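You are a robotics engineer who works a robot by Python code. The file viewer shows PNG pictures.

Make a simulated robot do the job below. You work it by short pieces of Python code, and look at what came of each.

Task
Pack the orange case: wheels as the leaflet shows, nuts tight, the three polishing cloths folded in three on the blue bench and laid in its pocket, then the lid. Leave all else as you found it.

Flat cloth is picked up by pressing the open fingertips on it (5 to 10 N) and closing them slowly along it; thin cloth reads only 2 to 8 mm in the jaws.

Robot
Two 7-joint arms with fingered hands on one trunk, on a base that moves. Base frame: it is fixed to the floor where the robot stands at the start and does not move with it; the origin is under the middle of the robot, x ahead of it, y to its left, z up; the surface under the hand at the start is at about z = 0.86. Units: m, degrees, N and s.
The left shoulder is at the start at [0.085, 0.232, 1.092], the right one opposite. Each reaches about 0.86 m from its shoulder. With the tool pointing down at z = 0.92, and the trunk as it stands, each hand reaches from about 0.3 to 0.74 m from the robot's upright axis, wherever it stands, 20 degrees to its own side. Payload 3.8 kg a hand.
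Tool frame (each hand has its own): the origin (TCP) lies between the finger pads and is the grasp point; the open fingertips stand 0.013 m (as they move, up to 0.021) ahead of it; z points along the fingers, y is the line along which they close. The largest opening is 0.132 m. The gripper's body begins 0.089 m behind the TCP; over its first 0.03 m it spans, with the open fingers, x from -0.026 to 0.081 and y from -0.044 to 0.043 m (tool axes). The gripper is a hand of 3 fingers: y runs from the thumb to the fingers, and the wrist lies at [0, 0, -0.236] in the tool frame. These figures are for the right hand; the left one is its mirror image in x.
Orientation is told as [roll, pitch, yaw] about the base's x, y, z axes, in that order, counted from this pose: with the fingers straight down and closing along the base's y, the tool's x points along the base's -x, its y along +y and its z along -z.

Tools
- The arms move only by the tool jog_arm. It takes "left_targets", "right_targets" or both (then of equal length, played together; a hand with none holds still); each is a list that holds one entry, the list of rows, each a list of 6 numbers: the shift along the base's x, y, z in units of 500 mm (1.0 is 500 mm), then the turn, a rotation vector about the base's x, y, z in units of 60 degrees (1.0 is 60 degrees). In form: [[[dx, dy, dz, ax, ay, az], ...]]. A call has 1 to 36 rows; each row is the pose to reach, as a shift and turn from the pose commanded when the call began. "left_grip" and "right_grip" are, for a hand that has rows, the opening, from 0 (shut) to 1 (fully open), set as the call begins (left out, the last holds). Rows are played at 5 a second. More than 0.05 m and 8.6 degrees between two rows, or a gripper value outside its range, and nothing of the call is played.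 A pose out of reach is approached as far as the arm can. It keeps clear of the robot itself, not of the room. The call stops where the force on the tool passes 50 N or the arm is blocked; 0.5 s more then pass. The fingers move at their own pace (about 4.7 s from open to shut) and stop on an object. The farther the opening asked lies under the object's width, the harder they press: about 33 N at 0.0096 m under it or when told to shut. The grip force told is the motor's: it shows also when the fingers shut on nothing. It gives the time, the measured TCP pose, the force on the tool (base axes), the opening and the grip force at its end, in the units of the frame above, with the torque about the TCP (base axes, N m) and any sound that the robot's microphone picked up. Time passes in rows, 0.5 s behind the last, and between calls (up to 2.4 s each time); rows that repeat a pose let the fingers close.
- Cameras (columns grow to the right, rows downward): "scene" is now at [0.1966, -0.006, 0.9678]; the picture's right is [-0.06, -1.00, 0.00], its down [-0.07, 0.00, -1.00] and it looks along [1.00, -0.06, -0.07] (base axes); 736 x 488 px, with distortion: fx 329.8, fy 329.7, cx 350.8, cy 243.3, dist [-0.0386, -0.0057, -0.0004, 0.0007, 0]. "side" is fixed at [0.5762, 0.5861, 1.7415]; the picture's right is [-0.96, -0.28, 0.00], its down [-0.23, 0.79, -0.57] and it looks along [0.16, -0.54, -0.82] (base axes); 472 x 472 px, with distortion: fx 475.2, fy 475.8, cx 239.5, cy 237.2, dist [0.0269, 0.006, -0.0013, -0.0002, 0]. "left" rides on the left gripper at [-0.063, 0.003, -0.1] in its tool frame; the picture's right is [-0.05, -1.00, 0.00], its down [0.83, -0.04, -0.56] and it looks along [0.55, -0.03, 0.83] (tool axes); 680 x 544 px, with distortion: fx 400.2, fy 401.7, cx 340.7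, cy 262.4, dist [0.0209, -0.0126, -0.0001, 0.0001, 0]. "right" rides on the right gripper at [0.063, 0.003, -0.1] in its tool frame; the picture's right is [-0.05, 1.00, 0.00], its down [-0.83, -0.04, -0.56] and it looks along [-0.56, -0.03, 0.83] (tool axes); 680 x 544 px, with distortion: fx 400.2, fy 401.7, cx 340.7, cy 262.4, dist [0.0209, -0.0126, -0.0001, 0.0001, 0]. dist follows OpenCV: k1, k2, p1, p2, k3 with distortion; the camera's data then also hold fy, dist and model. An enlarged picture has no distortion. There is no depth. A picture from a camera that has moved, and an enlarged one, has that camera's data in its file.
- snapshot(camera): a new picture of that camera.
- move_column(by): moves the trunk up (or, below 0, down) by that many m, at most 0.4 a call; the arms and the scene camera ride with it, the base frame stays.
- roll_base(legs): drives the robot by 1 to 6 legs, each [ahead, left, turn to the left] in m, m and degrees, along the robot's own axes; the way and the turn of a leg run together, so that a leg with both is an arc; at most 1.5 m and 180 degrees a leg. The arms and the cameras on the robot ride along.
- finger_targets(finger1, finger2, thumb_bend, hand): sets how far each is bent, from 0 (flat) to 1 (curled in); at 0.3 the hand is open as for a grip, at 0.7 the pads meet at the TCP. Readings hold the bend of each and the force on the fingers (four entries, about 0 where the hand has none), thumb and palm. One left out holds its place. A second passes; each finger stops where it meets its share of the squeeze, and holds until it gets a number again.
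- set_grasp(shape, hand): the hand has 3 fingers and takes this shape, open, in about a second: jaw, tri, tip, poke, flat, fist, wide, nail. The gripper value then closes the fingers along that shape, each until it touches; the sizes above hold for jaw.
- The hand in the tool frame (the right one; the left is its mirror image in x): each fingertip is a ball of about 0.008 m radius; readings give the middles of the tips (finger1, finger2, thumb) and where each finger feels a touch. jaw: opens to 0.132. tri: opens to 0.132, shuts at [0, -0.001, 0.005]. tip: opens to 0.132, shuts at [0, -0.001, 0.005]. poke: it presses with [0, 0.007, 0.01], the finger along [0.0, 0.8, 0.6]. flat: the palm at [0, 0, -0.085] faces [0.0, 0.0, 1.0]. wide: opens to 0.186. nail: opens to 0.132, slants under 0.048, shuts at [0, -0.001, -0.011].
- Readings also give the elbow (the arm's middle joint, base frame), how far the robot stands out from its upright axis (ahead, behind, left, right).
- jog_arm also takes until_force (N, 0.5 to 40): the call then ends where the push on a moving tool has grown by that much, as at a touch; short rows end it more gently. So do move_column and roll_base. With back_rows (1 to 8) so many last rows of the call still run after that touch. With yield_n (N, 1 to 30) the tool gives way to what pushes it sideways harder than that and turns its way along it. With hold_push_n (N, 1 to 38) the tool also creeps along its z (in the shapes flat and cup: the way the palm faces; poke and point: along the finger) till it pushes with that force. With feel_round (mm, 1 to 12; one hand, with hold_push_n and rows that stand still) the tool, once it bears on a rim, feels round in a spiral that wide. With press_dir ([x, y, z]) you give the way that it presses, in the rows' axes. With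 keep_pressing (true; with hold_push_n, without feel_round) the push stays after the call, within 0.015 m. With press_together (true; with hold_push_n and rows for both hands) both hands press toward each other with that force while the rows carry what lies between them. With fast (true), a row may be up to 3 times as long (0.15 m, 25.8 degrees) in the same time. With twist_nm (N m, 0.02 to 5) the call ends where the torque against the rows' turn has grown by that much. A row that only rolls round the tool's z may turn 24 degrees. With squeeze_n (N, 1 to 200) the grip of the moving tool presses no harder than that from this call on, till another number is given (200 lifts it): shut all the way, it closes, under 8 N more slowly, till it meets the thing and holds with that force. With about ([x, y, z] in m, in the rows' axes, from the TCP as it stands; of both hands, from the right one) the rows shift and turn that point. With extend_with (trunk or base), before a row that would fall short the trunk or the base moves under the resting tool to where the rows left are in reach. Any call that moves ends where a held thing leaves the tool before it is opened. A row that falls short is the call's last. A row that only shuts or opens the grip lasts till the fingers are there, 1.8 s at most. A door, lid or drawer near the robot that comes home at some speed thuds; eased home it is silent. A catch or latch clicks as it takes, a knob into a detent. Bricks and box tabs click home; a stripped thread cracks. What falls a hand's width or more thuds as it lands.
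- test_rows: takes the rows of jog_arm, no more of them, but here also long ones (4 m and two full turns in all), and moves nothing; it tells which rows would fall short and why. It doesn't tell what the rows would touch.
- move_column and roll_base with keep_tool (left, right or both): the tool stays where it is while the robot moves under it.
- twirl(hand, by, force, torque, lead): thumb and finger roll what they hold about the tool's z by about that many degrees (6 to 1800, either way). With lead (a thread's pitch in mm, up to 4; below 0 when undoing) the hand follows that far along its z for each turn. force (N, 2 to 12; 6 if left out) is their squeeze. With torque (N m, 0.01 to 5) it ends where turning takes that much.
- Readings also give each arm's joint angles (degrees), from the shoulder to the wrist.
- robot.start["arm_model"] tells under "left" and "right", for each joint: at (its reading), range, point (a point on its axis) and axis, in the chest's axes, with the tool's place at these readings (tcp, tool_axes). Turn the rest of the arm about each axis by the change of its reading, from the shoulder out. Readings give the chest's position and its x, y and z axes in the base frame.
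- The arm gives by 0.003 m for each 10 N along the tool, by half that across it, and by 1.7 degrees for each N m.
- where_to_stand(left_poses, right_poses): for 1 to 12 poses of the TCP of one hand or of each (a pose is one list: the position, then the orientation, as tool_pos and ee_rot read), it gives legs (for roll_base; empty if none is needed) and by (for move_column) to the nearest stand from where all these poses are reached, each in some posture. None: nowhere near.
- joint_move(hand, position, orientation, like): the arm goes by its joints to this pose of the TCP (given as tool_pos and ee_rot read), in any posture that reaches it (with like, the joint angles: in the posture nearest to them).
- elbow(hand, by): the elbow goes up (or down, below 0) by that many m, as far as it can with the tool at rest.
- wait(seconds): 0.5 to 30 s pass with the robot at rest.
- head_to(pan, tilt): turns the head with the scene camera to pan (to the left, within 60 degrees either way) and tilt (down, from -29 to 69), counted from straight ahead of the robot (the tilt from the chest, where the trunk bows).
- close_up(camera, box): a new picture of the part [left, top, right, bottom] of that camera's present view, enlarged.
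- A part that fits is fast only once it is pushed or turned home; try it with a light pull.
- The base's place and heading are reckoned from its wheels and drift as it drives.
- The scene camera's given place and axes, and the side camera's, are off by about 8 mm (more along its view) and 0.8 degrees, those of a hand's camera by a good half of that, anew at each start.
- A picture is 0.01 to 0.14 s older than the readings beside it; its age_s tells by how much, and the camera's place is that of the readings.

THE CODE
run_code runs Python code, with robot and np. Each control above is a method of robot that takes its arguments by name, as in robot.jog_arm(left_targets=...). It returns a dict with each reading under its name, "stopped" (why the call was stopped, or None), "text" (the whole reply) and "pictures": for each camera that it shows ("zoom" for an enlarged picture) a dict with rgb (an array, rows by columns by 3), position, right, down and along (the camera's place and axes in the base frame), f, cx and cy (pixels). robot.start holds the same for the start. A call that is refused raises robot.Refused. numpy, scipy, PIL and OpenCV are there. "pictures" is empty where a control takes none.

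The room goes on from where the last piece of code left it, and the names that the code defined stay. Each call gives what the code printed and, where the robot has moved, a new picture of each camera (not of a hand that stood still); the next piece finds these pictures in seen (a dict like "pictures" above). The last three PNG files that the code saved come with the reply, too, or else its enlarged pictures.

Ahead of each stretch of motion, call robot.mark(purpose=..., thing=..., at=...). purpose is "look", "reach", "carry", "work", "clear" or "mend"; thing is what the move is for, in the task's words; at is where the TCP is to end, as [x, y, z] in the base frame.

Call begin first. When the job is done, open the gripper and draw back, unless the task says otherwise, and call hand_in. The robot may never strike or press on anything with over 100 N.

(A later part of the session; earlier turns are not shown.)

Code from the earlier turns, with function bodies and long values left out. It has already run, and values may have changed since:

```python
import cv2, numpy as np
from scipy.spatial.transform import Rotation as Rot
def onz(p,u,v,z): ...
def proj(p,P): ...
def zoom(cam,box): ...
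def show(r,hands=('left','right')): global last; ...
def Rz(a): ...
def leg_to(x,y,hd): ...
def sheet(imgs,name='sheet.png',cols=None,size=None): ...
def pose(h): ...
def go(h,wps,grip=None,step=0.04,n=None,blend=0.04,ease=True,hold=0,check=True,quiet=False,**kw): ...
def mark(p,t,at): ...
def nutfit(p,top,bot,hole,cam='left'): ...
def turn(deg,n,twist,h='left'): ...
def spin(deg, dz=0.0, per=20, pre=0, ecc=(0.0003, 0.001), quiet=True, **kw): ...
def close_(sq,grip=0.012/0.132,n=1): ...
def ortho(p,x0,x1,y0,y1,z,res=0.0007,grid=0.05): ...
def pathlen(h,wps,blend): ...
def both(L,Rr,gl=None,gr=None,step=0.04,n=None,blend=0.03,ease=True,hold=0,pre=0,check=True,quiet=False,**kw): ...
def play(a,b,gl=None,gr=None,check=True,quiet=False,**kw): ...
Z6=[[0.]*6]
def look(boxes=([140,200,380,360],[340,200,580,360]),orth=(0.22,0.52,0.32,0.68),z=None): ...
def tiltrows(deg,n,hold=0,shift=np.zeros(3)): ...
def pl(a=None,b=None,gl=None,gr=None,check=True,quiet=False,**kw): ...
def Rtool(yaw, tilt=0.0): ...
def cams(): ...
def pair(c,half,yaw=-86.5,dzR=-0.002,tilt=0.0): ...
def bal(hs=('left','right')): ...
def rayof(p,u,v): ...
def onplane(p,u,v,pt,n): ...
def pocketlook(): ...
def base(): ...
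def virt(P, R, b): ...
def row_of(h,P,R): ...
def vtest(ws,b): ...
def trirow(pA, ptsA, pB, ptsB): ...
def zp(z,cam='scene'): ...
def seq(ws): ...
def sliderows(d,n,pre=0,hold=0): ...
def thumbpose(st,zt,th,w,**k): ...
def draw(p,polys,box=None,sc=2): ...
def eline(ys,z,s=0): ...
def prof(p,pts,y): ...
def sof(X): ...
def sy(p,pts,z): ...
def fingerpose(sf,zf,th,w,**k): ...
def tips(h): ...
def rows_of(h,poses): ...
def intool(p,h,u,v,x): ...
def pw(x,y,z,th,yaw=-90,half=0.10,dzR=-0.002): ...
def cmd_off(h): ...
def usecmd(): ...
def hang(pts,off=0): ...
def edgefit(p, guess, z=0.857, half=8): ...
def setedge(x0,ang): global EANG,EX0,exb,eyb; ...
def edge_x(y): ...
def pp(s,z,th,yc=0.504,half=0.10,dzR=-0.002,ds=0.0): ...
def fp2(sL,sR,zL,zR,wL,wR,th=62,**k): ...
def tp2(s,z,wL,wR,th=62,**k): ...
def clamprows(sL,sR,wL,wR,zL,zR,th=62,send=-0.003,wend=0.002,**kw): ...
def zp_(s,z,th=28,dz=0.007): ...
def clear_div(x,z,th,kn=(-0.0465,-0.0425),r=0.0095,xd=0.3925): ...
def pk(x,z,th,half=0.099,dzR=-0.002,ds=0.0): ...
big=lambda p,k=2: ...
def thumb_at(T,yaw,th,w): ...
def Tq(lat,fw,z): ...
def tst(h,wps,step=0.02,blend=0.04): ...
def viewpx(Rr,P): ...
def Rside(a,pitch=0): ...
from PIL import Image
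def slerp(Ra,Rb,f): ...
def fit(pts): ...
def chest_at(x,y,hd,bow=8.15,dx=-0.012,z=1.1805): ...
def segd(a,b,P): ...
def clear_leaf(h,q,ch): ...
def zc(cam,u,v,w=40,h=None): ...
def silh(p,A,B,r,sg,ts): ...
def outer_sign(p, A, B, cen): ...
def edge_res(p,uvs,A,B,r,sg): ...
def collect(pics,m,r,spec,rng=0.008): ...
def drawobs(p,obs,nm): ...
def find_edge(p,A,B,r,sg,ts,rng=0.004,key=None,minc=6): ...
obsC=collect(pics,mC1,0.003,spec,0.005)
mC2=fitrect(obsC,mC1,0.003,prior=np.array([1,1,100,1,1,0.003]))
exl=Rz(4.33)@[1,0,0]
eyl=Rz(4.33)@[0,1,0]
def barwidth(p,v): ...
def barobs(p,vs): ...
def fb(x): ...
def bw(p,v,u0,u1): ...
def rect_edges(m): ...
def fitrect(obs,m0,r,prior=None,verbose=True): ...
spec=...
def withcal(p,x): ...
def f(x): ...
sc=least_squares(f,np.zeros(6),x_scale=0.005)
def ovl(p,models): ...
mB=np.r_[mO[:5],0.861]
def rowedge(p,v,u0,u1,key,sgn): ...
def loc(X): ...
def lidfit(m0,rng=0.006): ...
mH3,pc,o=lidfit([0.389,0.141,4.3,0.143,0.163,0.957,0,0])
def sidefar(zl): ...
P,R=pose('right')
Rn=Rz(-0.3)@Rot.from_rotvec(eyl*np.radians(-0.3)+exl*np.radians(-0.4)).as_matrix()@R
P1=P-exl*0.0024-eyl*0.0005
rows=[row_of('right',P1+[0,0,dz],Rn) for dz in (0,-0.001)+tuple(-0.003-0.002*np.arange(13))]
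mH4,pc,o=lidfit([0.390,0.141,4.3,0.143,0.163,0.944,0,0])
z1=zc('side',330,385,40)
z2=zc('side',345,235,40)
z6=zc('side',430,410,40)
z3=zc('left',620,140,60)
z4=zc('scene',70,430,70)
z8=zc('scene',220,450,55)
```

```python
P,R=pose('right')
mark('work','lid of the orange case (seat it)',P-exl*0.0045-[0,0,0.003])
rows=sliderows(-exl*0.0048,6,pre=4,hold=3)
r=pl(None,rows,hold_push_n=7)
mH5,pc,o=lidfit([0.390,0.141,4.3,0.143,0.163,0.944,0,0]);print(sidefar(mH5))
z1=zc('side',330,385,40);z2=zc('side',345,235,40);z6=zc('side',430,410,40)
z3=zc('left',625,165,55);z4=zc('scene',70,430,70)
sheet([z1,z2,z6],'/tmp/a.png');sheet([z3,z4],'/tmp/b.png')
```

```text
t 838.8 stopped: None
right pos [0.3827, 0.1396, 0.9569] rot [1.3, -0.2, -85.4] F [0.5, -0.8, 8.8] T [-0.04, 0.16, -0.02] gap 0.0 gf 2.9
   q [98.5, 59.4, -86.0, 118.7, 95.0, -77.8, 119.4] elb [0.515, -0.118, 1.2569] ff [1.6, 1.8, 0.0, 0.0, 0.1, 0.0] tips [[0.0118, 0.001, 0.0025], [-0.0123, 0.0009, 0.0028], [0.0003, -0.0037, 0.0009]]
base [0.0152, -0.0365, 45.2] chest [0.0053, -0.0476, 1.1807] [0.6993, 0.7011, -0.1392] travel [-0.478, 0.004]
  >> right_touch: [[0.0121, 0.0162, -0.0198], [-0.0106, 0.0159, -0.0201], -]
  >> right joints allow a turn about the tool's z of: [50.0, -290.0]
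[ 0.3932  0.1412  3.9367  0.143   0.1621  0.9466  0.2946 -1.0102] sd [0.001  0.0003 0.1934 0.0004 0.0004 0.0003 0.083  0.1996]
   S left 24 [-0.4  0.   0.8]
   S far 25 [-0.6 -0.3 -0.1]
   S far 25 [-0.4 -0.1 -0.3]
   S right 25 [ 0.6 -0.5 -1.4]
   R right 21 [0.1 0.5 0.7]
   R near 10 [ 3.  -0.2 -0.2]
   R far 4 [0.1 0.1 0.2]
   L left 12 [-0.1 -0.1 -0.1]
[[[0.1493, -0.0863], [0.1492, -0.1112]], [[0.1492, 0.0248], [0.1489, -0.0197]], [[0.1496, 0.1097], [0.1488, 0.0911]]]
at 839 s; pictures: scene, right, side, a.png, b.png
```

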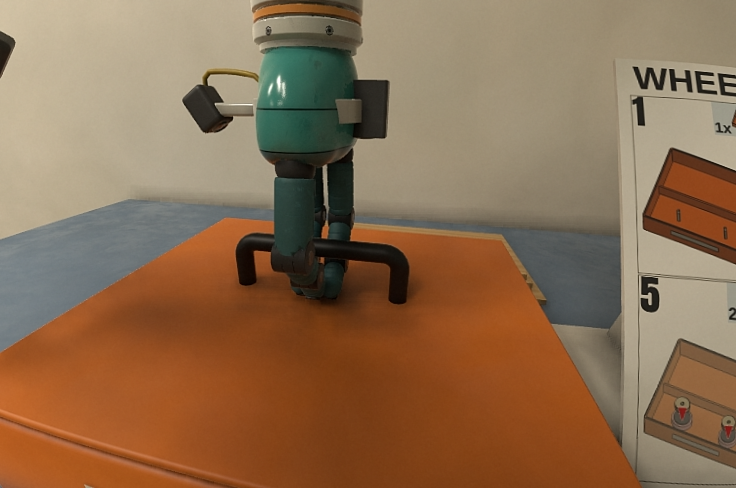

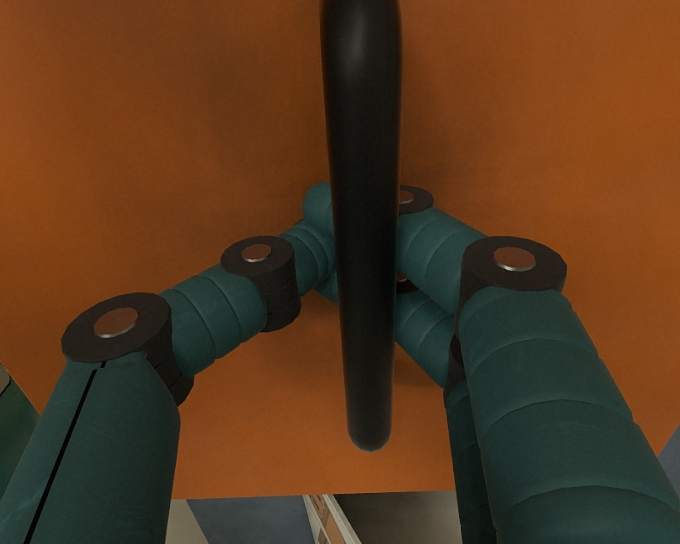

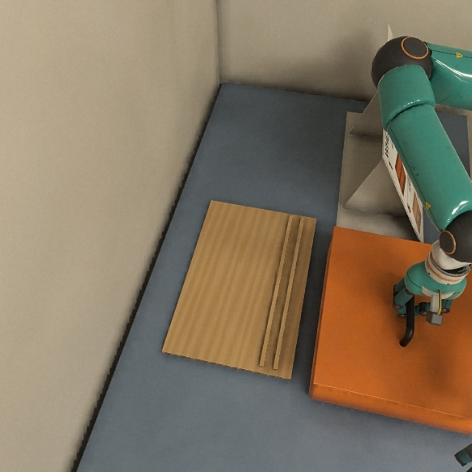

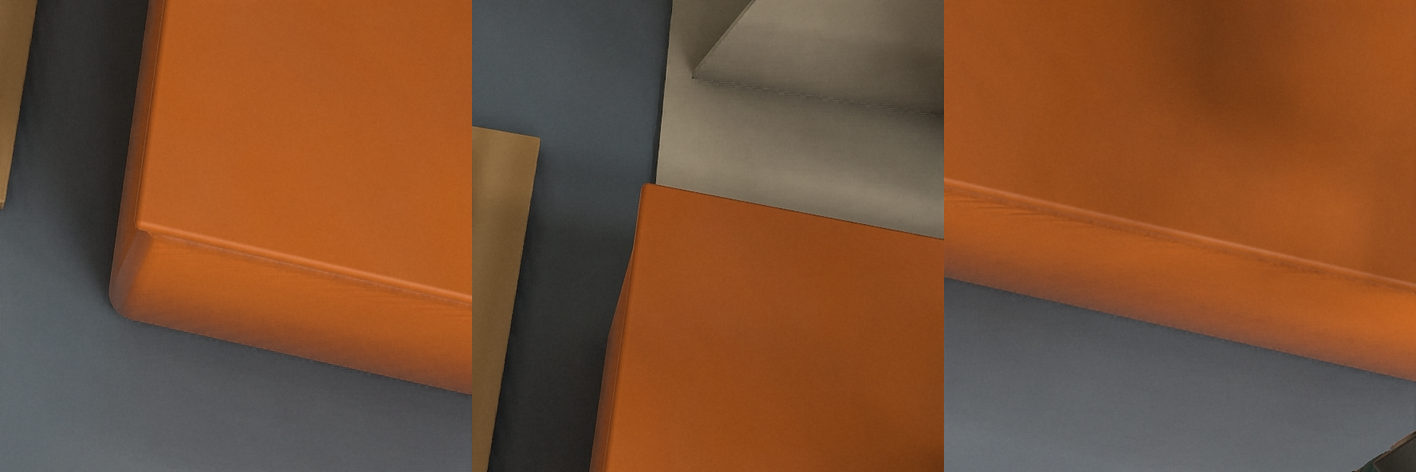

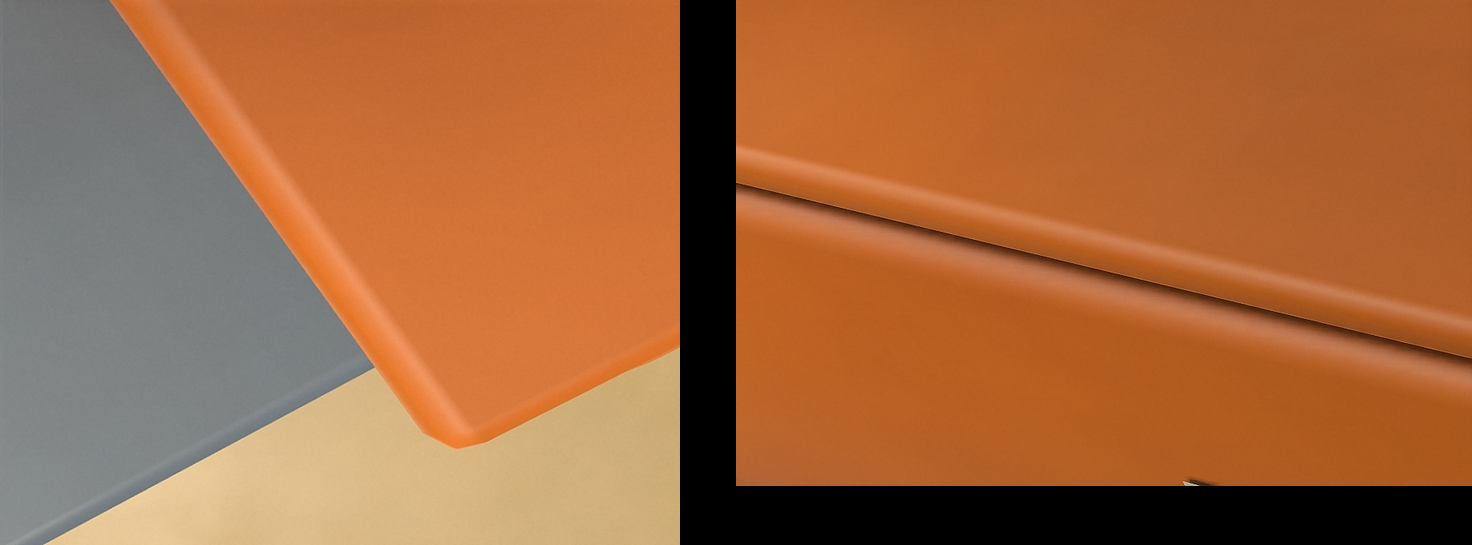

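```python
def lidfit2(m0,r=0.002,dims=(0.1428,0.1623),verbose=True):
    S,Lc,Rc=cams();pc=dict(S=S,R=Rc,L=Lc,Z=zc('scene',70,430,70),ZL=zc('left',625,165,55));m=np.array(m0,float)
    sp=[s for s in spec if s[:2]!=('S','near')]+[('ZL','near',0.90,0.985,1),('ZL','left',0.02,0.1,1)]
    for g_ in (0.005,0.0025):
        o=collect(pc,m,r,sp,g_);E,_=rect_edges(m);A,B=E['near'];sg=outer_sign(pc['Z'],A,B,np.array([m[0],m[1],m[5]]))
        uv=find_edge(pc['Z'],A,B,r,sg,np.linspace(0.5,0.85,30),g_,key=lambda g:g[...,0],minc=15)
        if len(uv): o.append(('Z',pc['Z'],'near',uv,sg))
        m=fitrect(o,np.r_[m[:3],dims,m[5:]],r,prior=np.array([1,1,100,0.0005,0.0005,0.01,10,10]),verbose=verbose and g_<0.003)
    if verbose: print({k:np.round(v,4) for k,v in rect_edges(m)[1].items()})
    return m,pc,o
mH6,pc,o=lidfit2([0.392,0.141,4.1,0.143,0.162,0.946,0,-0.5])
# gap along the left wall in the side camera
zs_=[zc('side',u,v,40) for u,v in ((345,390),(390,400),(432,410))]
import matplotlib
```

```text
[ 0.3916  0.1411  4.2633  0.1429  0.1622  0.9459  0.3491 -1.3048] sd [0.0004 0.0003 0.1054 0.0004 0.0003 0.0002 0.0739 0.1052]
   S left 24 [ 0.2  0.  -0.1]
   S far 25 [-0.7 -0.4 -0.9]
   S far 25 [-0.2  0.   0.1]
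   S right 25 [ 0.7 -0.3 -1.7]
   R right 21 [0.2 0.8 1.1]
   R near 9 [ 0.3 -0.3 -0.3]
   R far 4 [0.2 0.3 0.3]
   L left 12 [ 0.1 -0.1 -0.3]
   ZL near 2 [0.1 0.1 0.1]
   ZL left 22 [0.1 0.1 0. ]
   Z near 20 [ 0.4  0.1 -0.2]
{'FL': array([0.522 , 0.3134, 0.9502]), 'FR': array([ 0.5462, -0.0101,  0.9482]), 'NL': array([0.237 , 0.2922, 0.9437]), 'NR': array([ 0.2612, -0.0313,  0.9417])}
Traceback (most recent call last):
  File "code326", line 14, in <module>
    import matplotlib
ModuleNotFoundError: No module named 'matplotlib'
at 839 s; pictures: 1601_zoom.png, 1602_zoom.png, 1603_zoom.png
```

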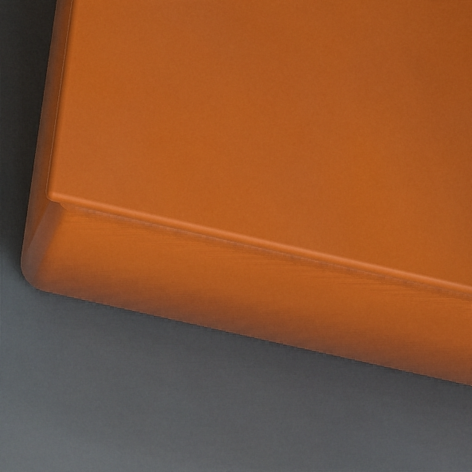

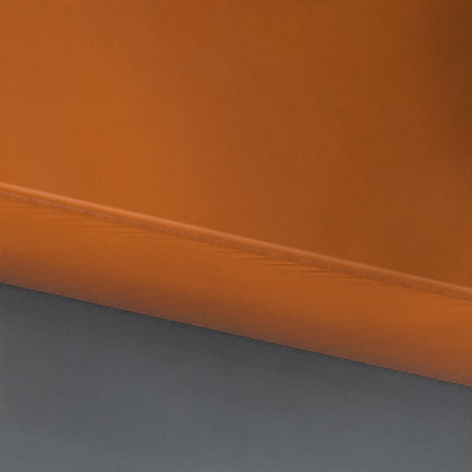

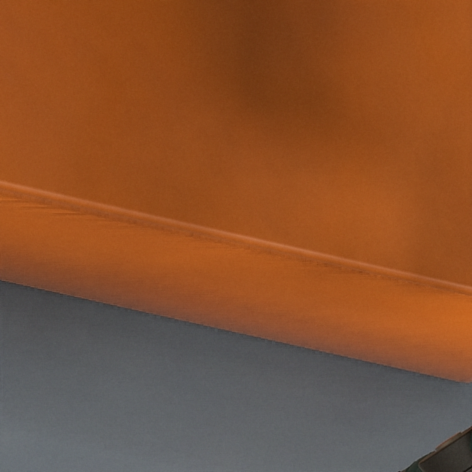

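```python
usecmd();P,R=pose('right')
mark('work','lid of the orange case (seat it)',P-exl*0.004+[0,0,0.003])
rows=[row_of('right',P-exl*d+[0,0,dz],R) for d,dz in ((0,0.002),(0.001,0.003),(0.002,0.003),(0.003,0.003),(0.004,0.003),(0.004,0.003),(0.004,0.003))]
r=pl(None,rows)
mH7,pc,o=lidfit2([0.390,0.141,4.2,0.143,0.162,0.9445,0.3,-0.6]);print(sidefar(mH7))
sheet([pc['ZL'],pc['Z']],'/tmp/b.png')
```

```text
cmd offsets {'left': array([0.0003, 0.0003, 0.0001]), 'right': array([ 0.0002, -0.0005, -0.0042])}
t 840.6 stopped: None
right pos [0.3789, 0.139, 0.9559] rot [1.3, -0.3, -85.4] F [0.3, 0.3, -0.1] T [-0.04, 0.01, -0.02] gap 0.0018 gf 3.0
   q [98.6, 59.1, -86.0, 119.2, 94.9, -77.9, 120.3] elb [0.5138, -0.116, 1.2571] ff [0.0, 0.1, 0.0, 0.0, 0.1, 0.0] tips [[0.0118, 0.0036, 0.0053], [-0.0117, 0.0052, 0.0057], [-0.0003, -0.0053, -0.0006]]
base [0.0152, -0.0364, 45.2] chest [0.0058, -0.0472, 1.1806] [0.6992, 0.7011, -0.1399] travel [-0.478, 0.004]
  >> right joints allow a turn about the tool's z of: [50.0, -290.0]
[0.387  0.1406 4.2573 0.1429 0.1621 0.9426 0.3709 0.2276] sd [0.0006 0.0003 0.1114 0.0004 0.0003 0.0002 0.0777 0.1595]
   S left 24 [ 0.  -0.1 -0.3]
   S far 25 [-0.5 -0.3 -0.4]
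   S far 25 [ 0.3  0.1 -0.4]
   S right 24 [ 0.7 -0.5 -1.8]
   R right 22 [0.2 0.6 1. ]
   R near 10 [ 1.6 -0.3 -0.3]
   R far 8 [0.1 0.1 0.4]
   L left 12 [ 0.1 -0.1 -0.3]
   ZL near 1 [0.2 0.2 0.2]
   ZL left 25 [0.1 0.1 0. ]
{'FL': array([0.5174, 0.3129, 0.943 ]), 'FR': array([ 0.5415, -0.0105,  0.9409]), 'NL': array([0.2325, 0.2916, 0.9442]), 'NR': array([ 0.2565, -0.0317,  0.9421])}
[[[0.1444, -0.0921], [0.1481, -0.1114]], [[0.1444, 0.0193], [0.148, -0.0199]], [[0.1445, 0.111], [0.1479, 0.091]]]
at 841 s; pictures: scene, right, side, b.png
```

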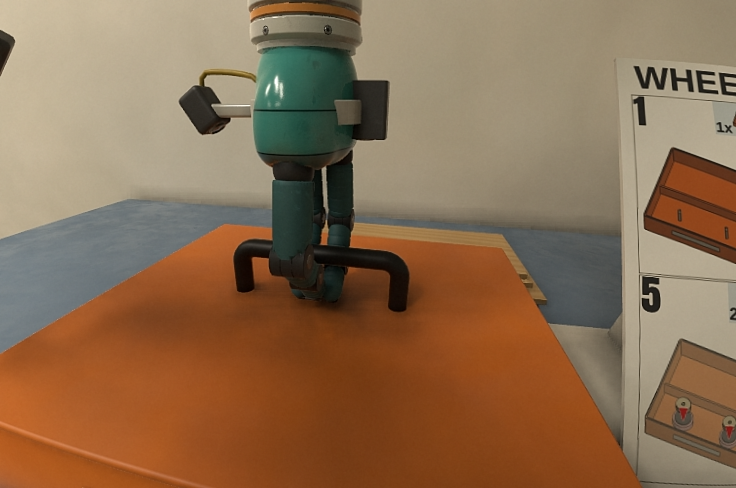

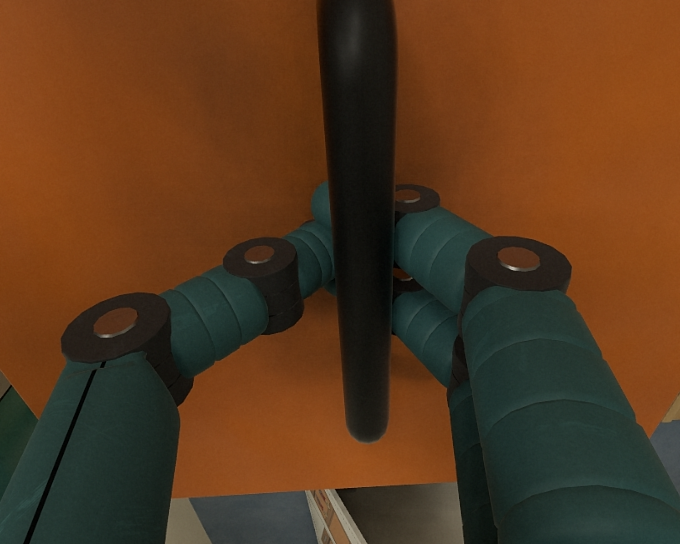

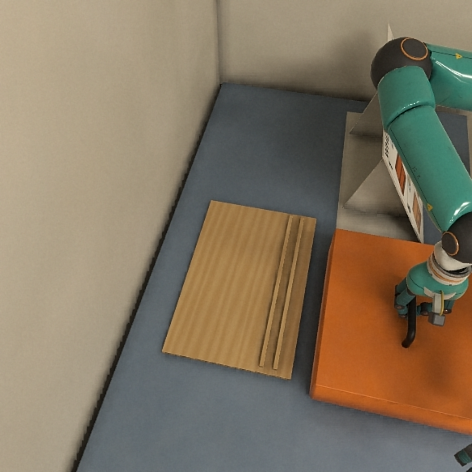

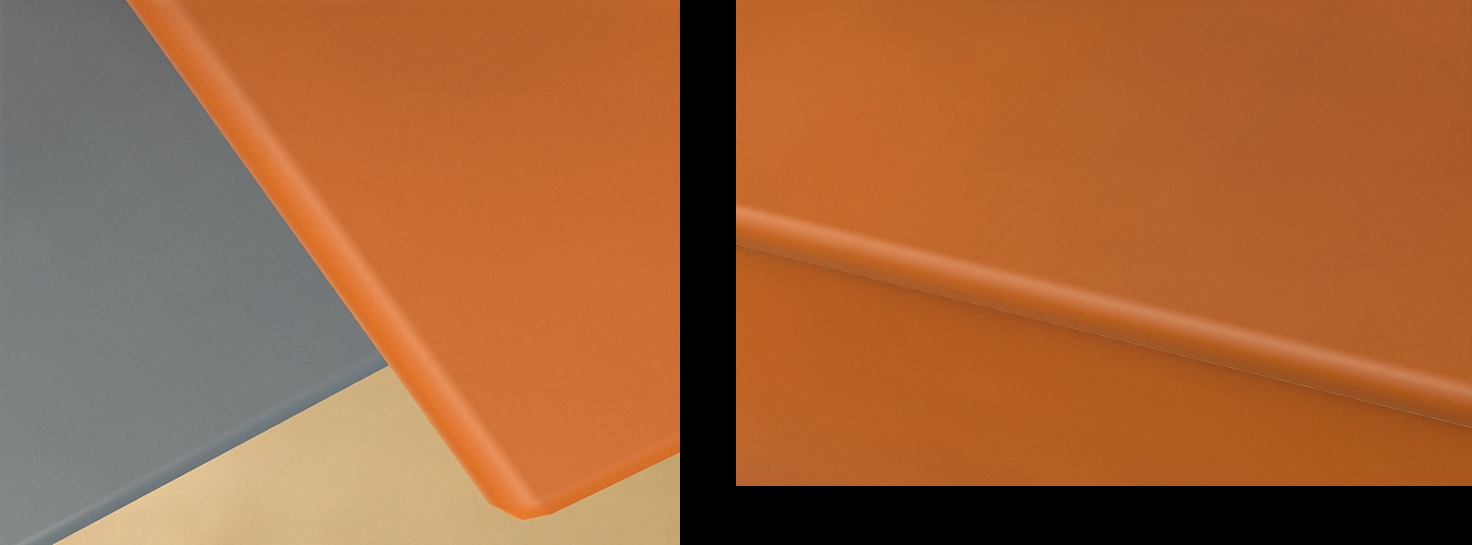

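```python
print(fitrect(obsC,np.r_[mC2,0,0],0.003,prior=np.array([1,1,100,1,1,0.003,10,10]),verbose=False).round(4))
P,R=pose('right');P2=P+exl*0.007
mark('work','lid of the orange case (press home)',P2-[0,0,0.003])
r=pl(None,[row_of('right',P+exl*d+[0,0,dz],R) for d,dz in ((0.001,0.002),(0.004,0.002),(0.007,0.001))],gr=0,squeeze_n=20)
r=pl(None,Z6*12,hold_push_n=32)
mH8,pc,o=lidfit2(mH7,verbose=False);print(mH8.round(4))
```

```text
[ 0.3875  0.1402  4.2946  0.1405  0.1606  0.9369  0.2589 -0.1693]
t 841.8 stopped: None
right pos [0.3858, 0.1391, 0.9573] rot [1.4, -0.3, -85.3] F [0.3, 0.4, -0.1] T [-0.06, 0.04, -0.02] gap 0.0015 gf 9.6
   q [98.5, 59.7, -85.9, 118.6, 95.1, -78.1, 118.9] elb [0.5149, -0.119, 1.2571] ff [0.0, 0.0, 0.0, 0.1, 0.1, 0.0] tips [[0.0113, 0.0056, 0.0052], [-0.0117, 0.0052, 0.0057], [-0.0002, -0.0073, 0.001]]
base [0.0153, -0.0364, 45.2] chest [0.0058, -0.0472, 1.1806] [0.6993, 0.7011, -0.1399] travel [-0.478, 0.004]
  >> right joints allow a turn about the tool's z of: [50.0, -290.0]
t 844.5 stopped: None
right pos [0.3881, 0.1392, 0.9524] rot [1.8, -0.1, -85.4] F [4.0, -6.7, 31.6] T [-0.17, 0.03, 0.0] gap 0.0 gf 20.2
   q [97.6, 59.5, -85.9, 118.1, 93.9, -77.9, 118.8] elb [0.5161, -0.1189, 1.253] ff [0.0, 0.1, 0.0, 0.0, 0.2, 0.0] tips [[0.0121, 0.0006, 0.0013], [-0.0121, 0.001, 0.0021], [0.0005, -0.0009, -0.0008]]
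base [0.0153, -0.0364, 45.2] chest [0.0049, -0.0488, 1.1808] [0.6995, 0.7013, -0.1377] travel [-0.478, 0.004]
  >> right joints allow a turn about the tool's z of: [50.0, -290.0]
[0.3865 0.1406 4.2749 0.1428 0.1621 0.9425 0.4085 0.1007]
at 844 s; pictures: scene, right, side, 1624_zoom.png, 1625_zoom.png
```

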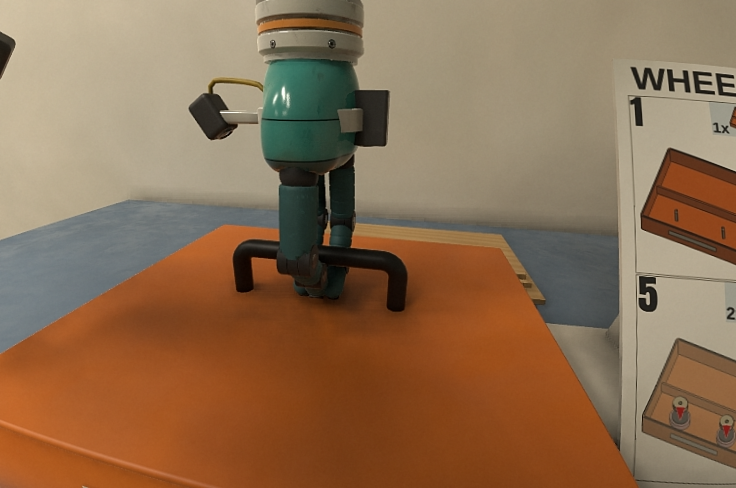

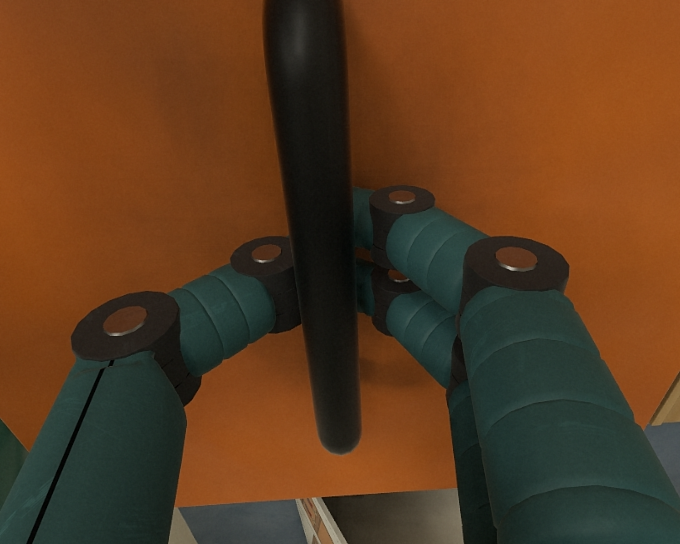

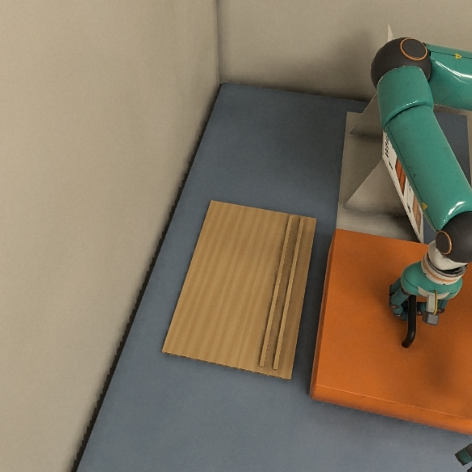

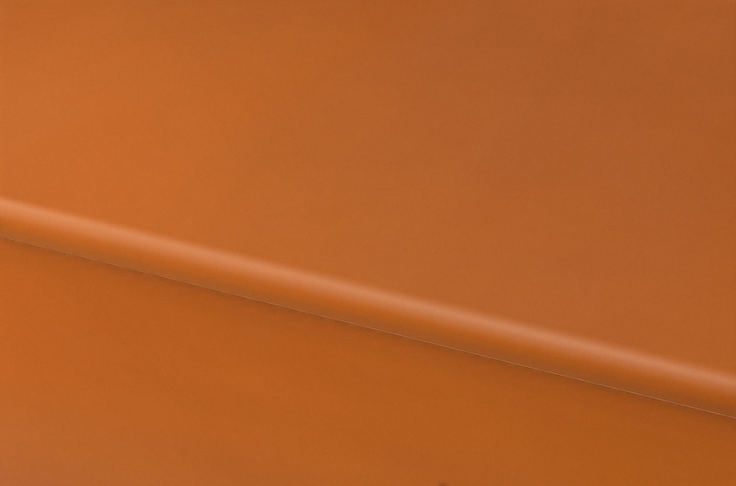

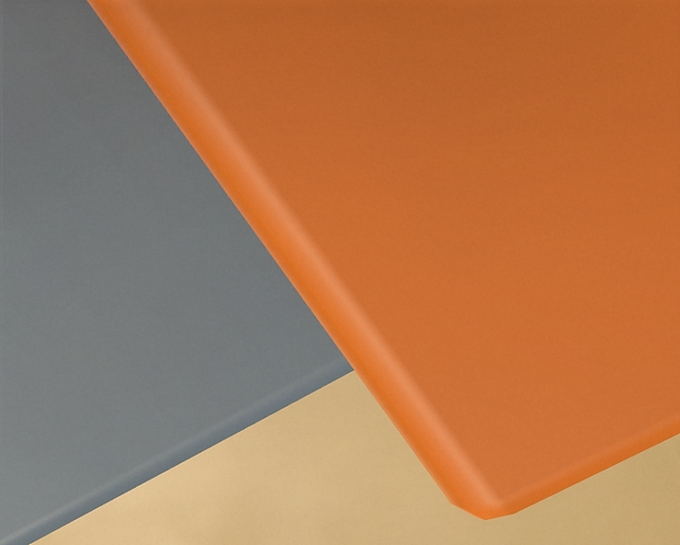

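```python
usecmd();P,R=pose('right');print(P)
T0=np.array([0.3868,0.139,0.960]);Ru=Rtool(-85.6,0)
mark('clear','lid of the orange case',[0.37,0.139,1.08])
rows=[row_of('right',P+(T0-P)*f,slerp(R,Ru,f)) for f in (0.5,0.85,1,1,1,1,1)]
rows+=[row_of('right',T0+[dx,0,dz],Ru) for dx,dz in ((0,0.004),(0,0.014),(0,0.03),(0,0.05),(-0.003,0.075),(-0.008,0.098),(-0.013,0.113),(-0.016,0.12))]
r=pl(None,rows,gr=0.07/0.132)
def lidcheck():
    S,Lc,Rc=cams();pc=dict(S=S,R=Rc,L=Lc)
    sp=[('S','left',0.1,0.85,1),('S','far',0.65,0.97,1),('S','far',0.01,0.07,1),('S','right',0.03,0.9,1),('R','right',0.05,0.95,1),('R','near',0.1,0.6,1),('R','far',0.4,0.9,1),('L','left',0.03,0.5,1),('L','near',0.9,0.985,1)]
    o=collect(pc,mH8,0.002,sp,0.004)
    return fitrect(o,mH8,0.002,prior=np.array([1,1,100,0.0005,0.0005,0.01,10,10]))
m=lidcheck()
```

```text
cmd offsets {'left': array([ 0.0012,  0.0014, -0.0004]), 'right': array([-0.001 , -0.0004, -0.0139])}
[0.3871 0.1388 0.9385]
t 848.2 stopped: None
right pos [0.3701, 0.1396, 1.0806] rot [-0.2, -0.1, -85.5] F [0.5, 0.5, 0.0] T [-0.08, 0.07, -0.01] gap 0.071 gf 0.1
   q [109.0, 62.4, -77.2, 115.2, 111.2, -88.6, 116.5] elb [0.501, -0.129, 1.313] ff [0.0, 0.0, 0.0, 0.0, 0.0, 0.0] tips [[0.0121, 0.0429, 0.0046], [-0.0122, 0.043, 0.0051], [-0.0003, -0.0449, 0.0044]]
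base [0.0153, -0.0364, 45.2] chest [0.0052, -0.0476, 1.1815] [0.6997, 0.7015, -0.1355] travel [-0.478, 0.004]
  >> right joints allow a turn about the tool's z of: [60.0, -290.0]
[0.3879 0.1406 4.1958 0.1424 0.1621 0.9422 0.4805 0.1822] sd [0.0004 0.0003 0.1782 0.0003 0.0004 0.0004 0.1003 0.1769]
   S left 23 [0.2 0.1 0. ]
   S far 25 [-0.3 -0.  -0. ]
   S far 25 [-0.1 -0.1  0.1]
   S right 24 [ 0.8 -0.2 -1.4]
   R right 22 [-0.6  0.1  0.8]
   R near 15 [ 0.2 -0.1 -0. ]
   R far 13 [-0.5 -0.   0.4]
   L left 12 [ 0.1 -0.1 -0.2]
at 848 s; pictures: scene, right, side
```

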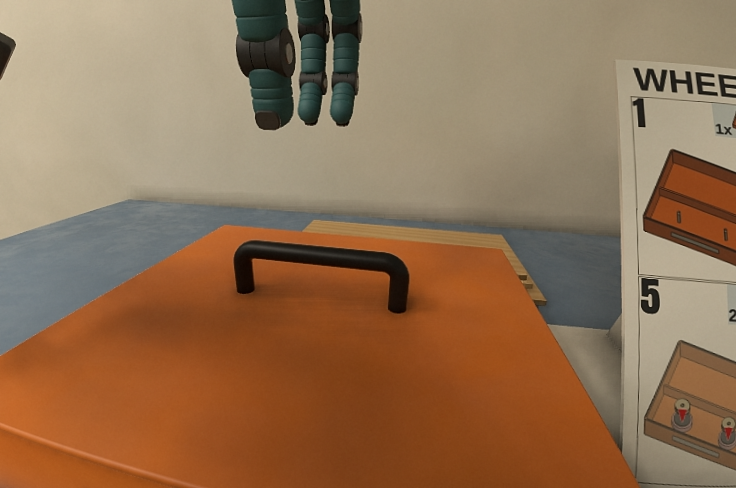

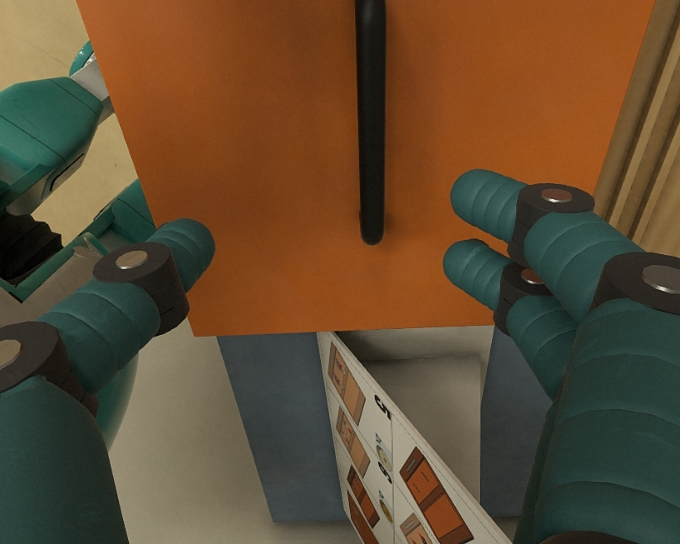

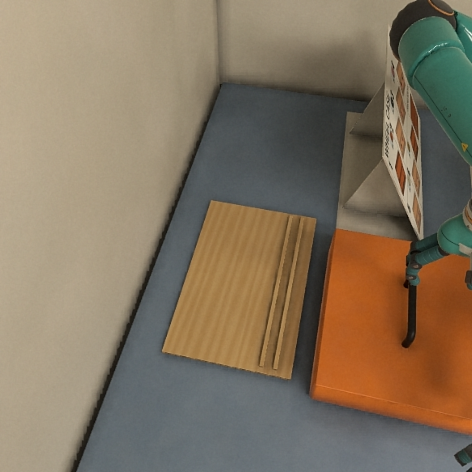

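```python
PLf,RLf=pose('left')
mark('clear','hands clear of the orange case',PLf+[-0.2,0.05,0.07])
r=go('left',[(PLf+[-0.01,0.01,0.07],RLf)],grip=0.07/0.132,n=7,quiet=True)
r=robot.roll_base(legs=[leg_to(-0.2,0.01,45)]);show(r)
z=zoom('scene',[250,180,620,400]);Image.fromarray(z['rgb']).save('/tmp/a.png')
z=zoom('side',[280,200,472,450]);Image.fromarray(z['rgb']).save('/tmp/b.png')
```

```text
stopped None [0.2721, 0.3782, 1.0646]
t 852.5 stopped: None
left pos [0.0605, 0.4275, 1.064] rot [22.2, 0.3, -44.2] F [-0.6, -1.6, 1.2] T [0.17, -0.05, 0.05] gap 0.069 gf 0.1
   q [137.1, 54.0, -119.1, 113.6, -80.1, 53.9, -100.7] elb [-0.2619, 0.4297, 1.415] ff [0.1, 0.1, 0.0, 0.0, 0.0, 0.1] tips [[-0.0117, 0.0434, 0.005], [0.0126, 0.043, 0.004], [0.0004, -0.0431, 0.0048]]
right pos [0.1588, 0.1886, 1.0797] rot [-0.3, -0.1, -85.6] F [0.4, 0.4, -0.1] T [-0.05, 0.05, -0.01] gap 0.071 gf 0.1
   q [108.9, 62.5, -77.2, 115.1, 111.2, -88.6, 116.4] elb [0.288, -0.0808, 1.313] ff [0.1, 0.0, 0.0, 0.0, 0.0, 0.1] tips [[0.0121, 0.0429, 0.0046], [-0.0122, 0.043, 0.0051], [-0.0003, -0.0449, 0.0044]]
base [-0.1962, 0.0117, 45.1] chest [-0.2069, 0.0021, 1.1815] [0.7007, 0.7004, -0.1361] travel [-0.479, 0.003]
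at 852 s; pictures: scene, right, left, side, a.png, b.png
```

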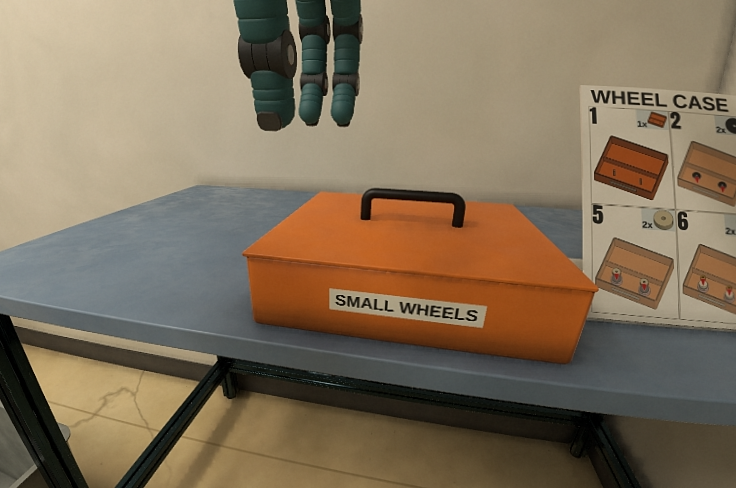

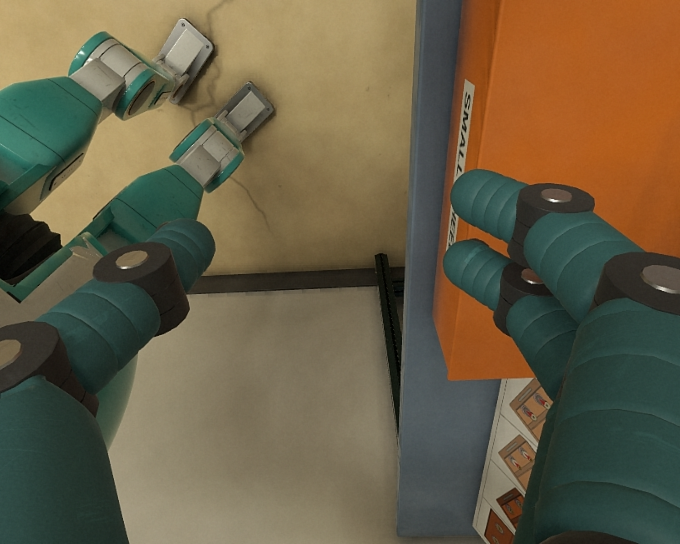

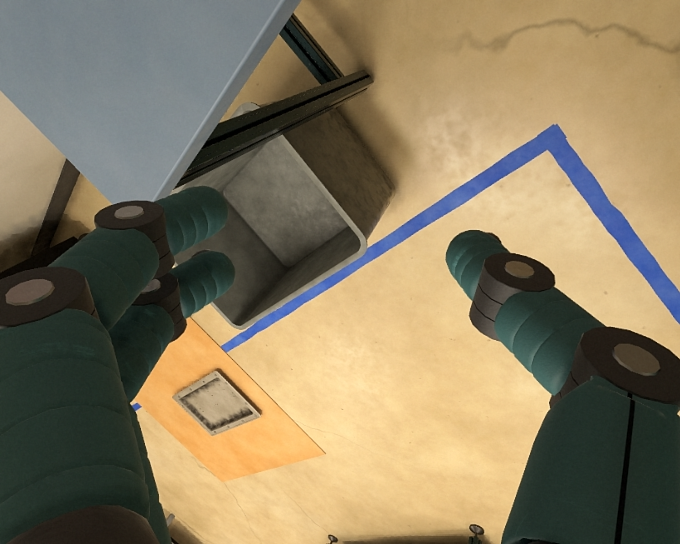

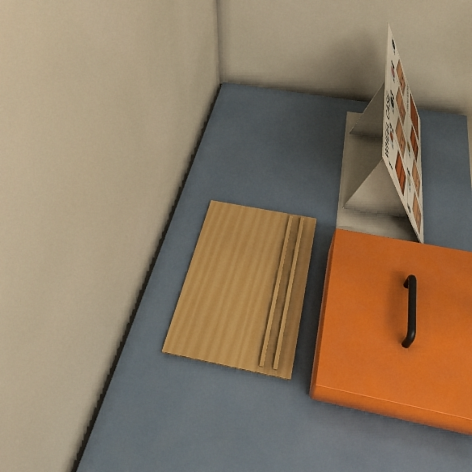

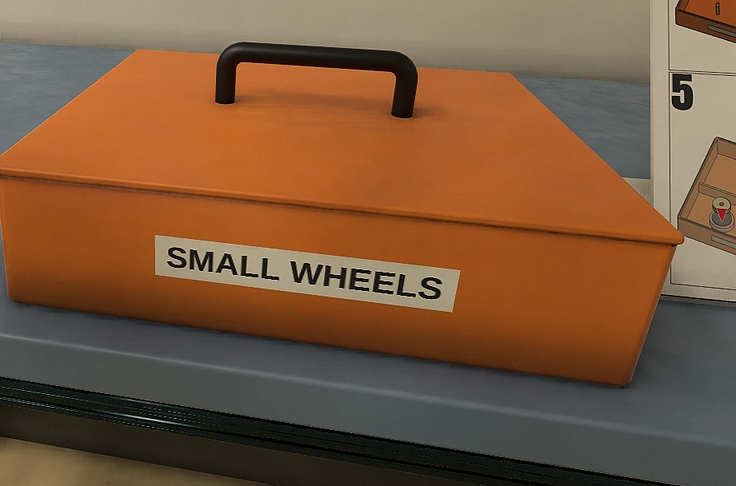

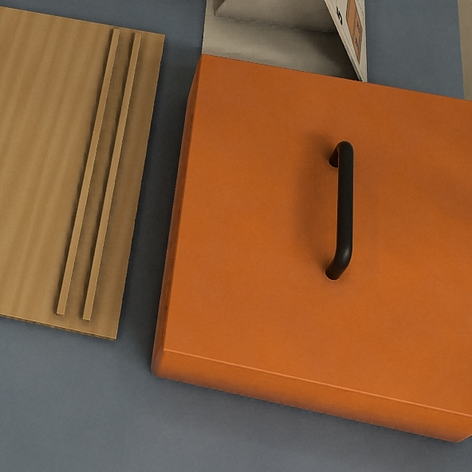

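Request:
hand_in()

```text
Handed in.
```

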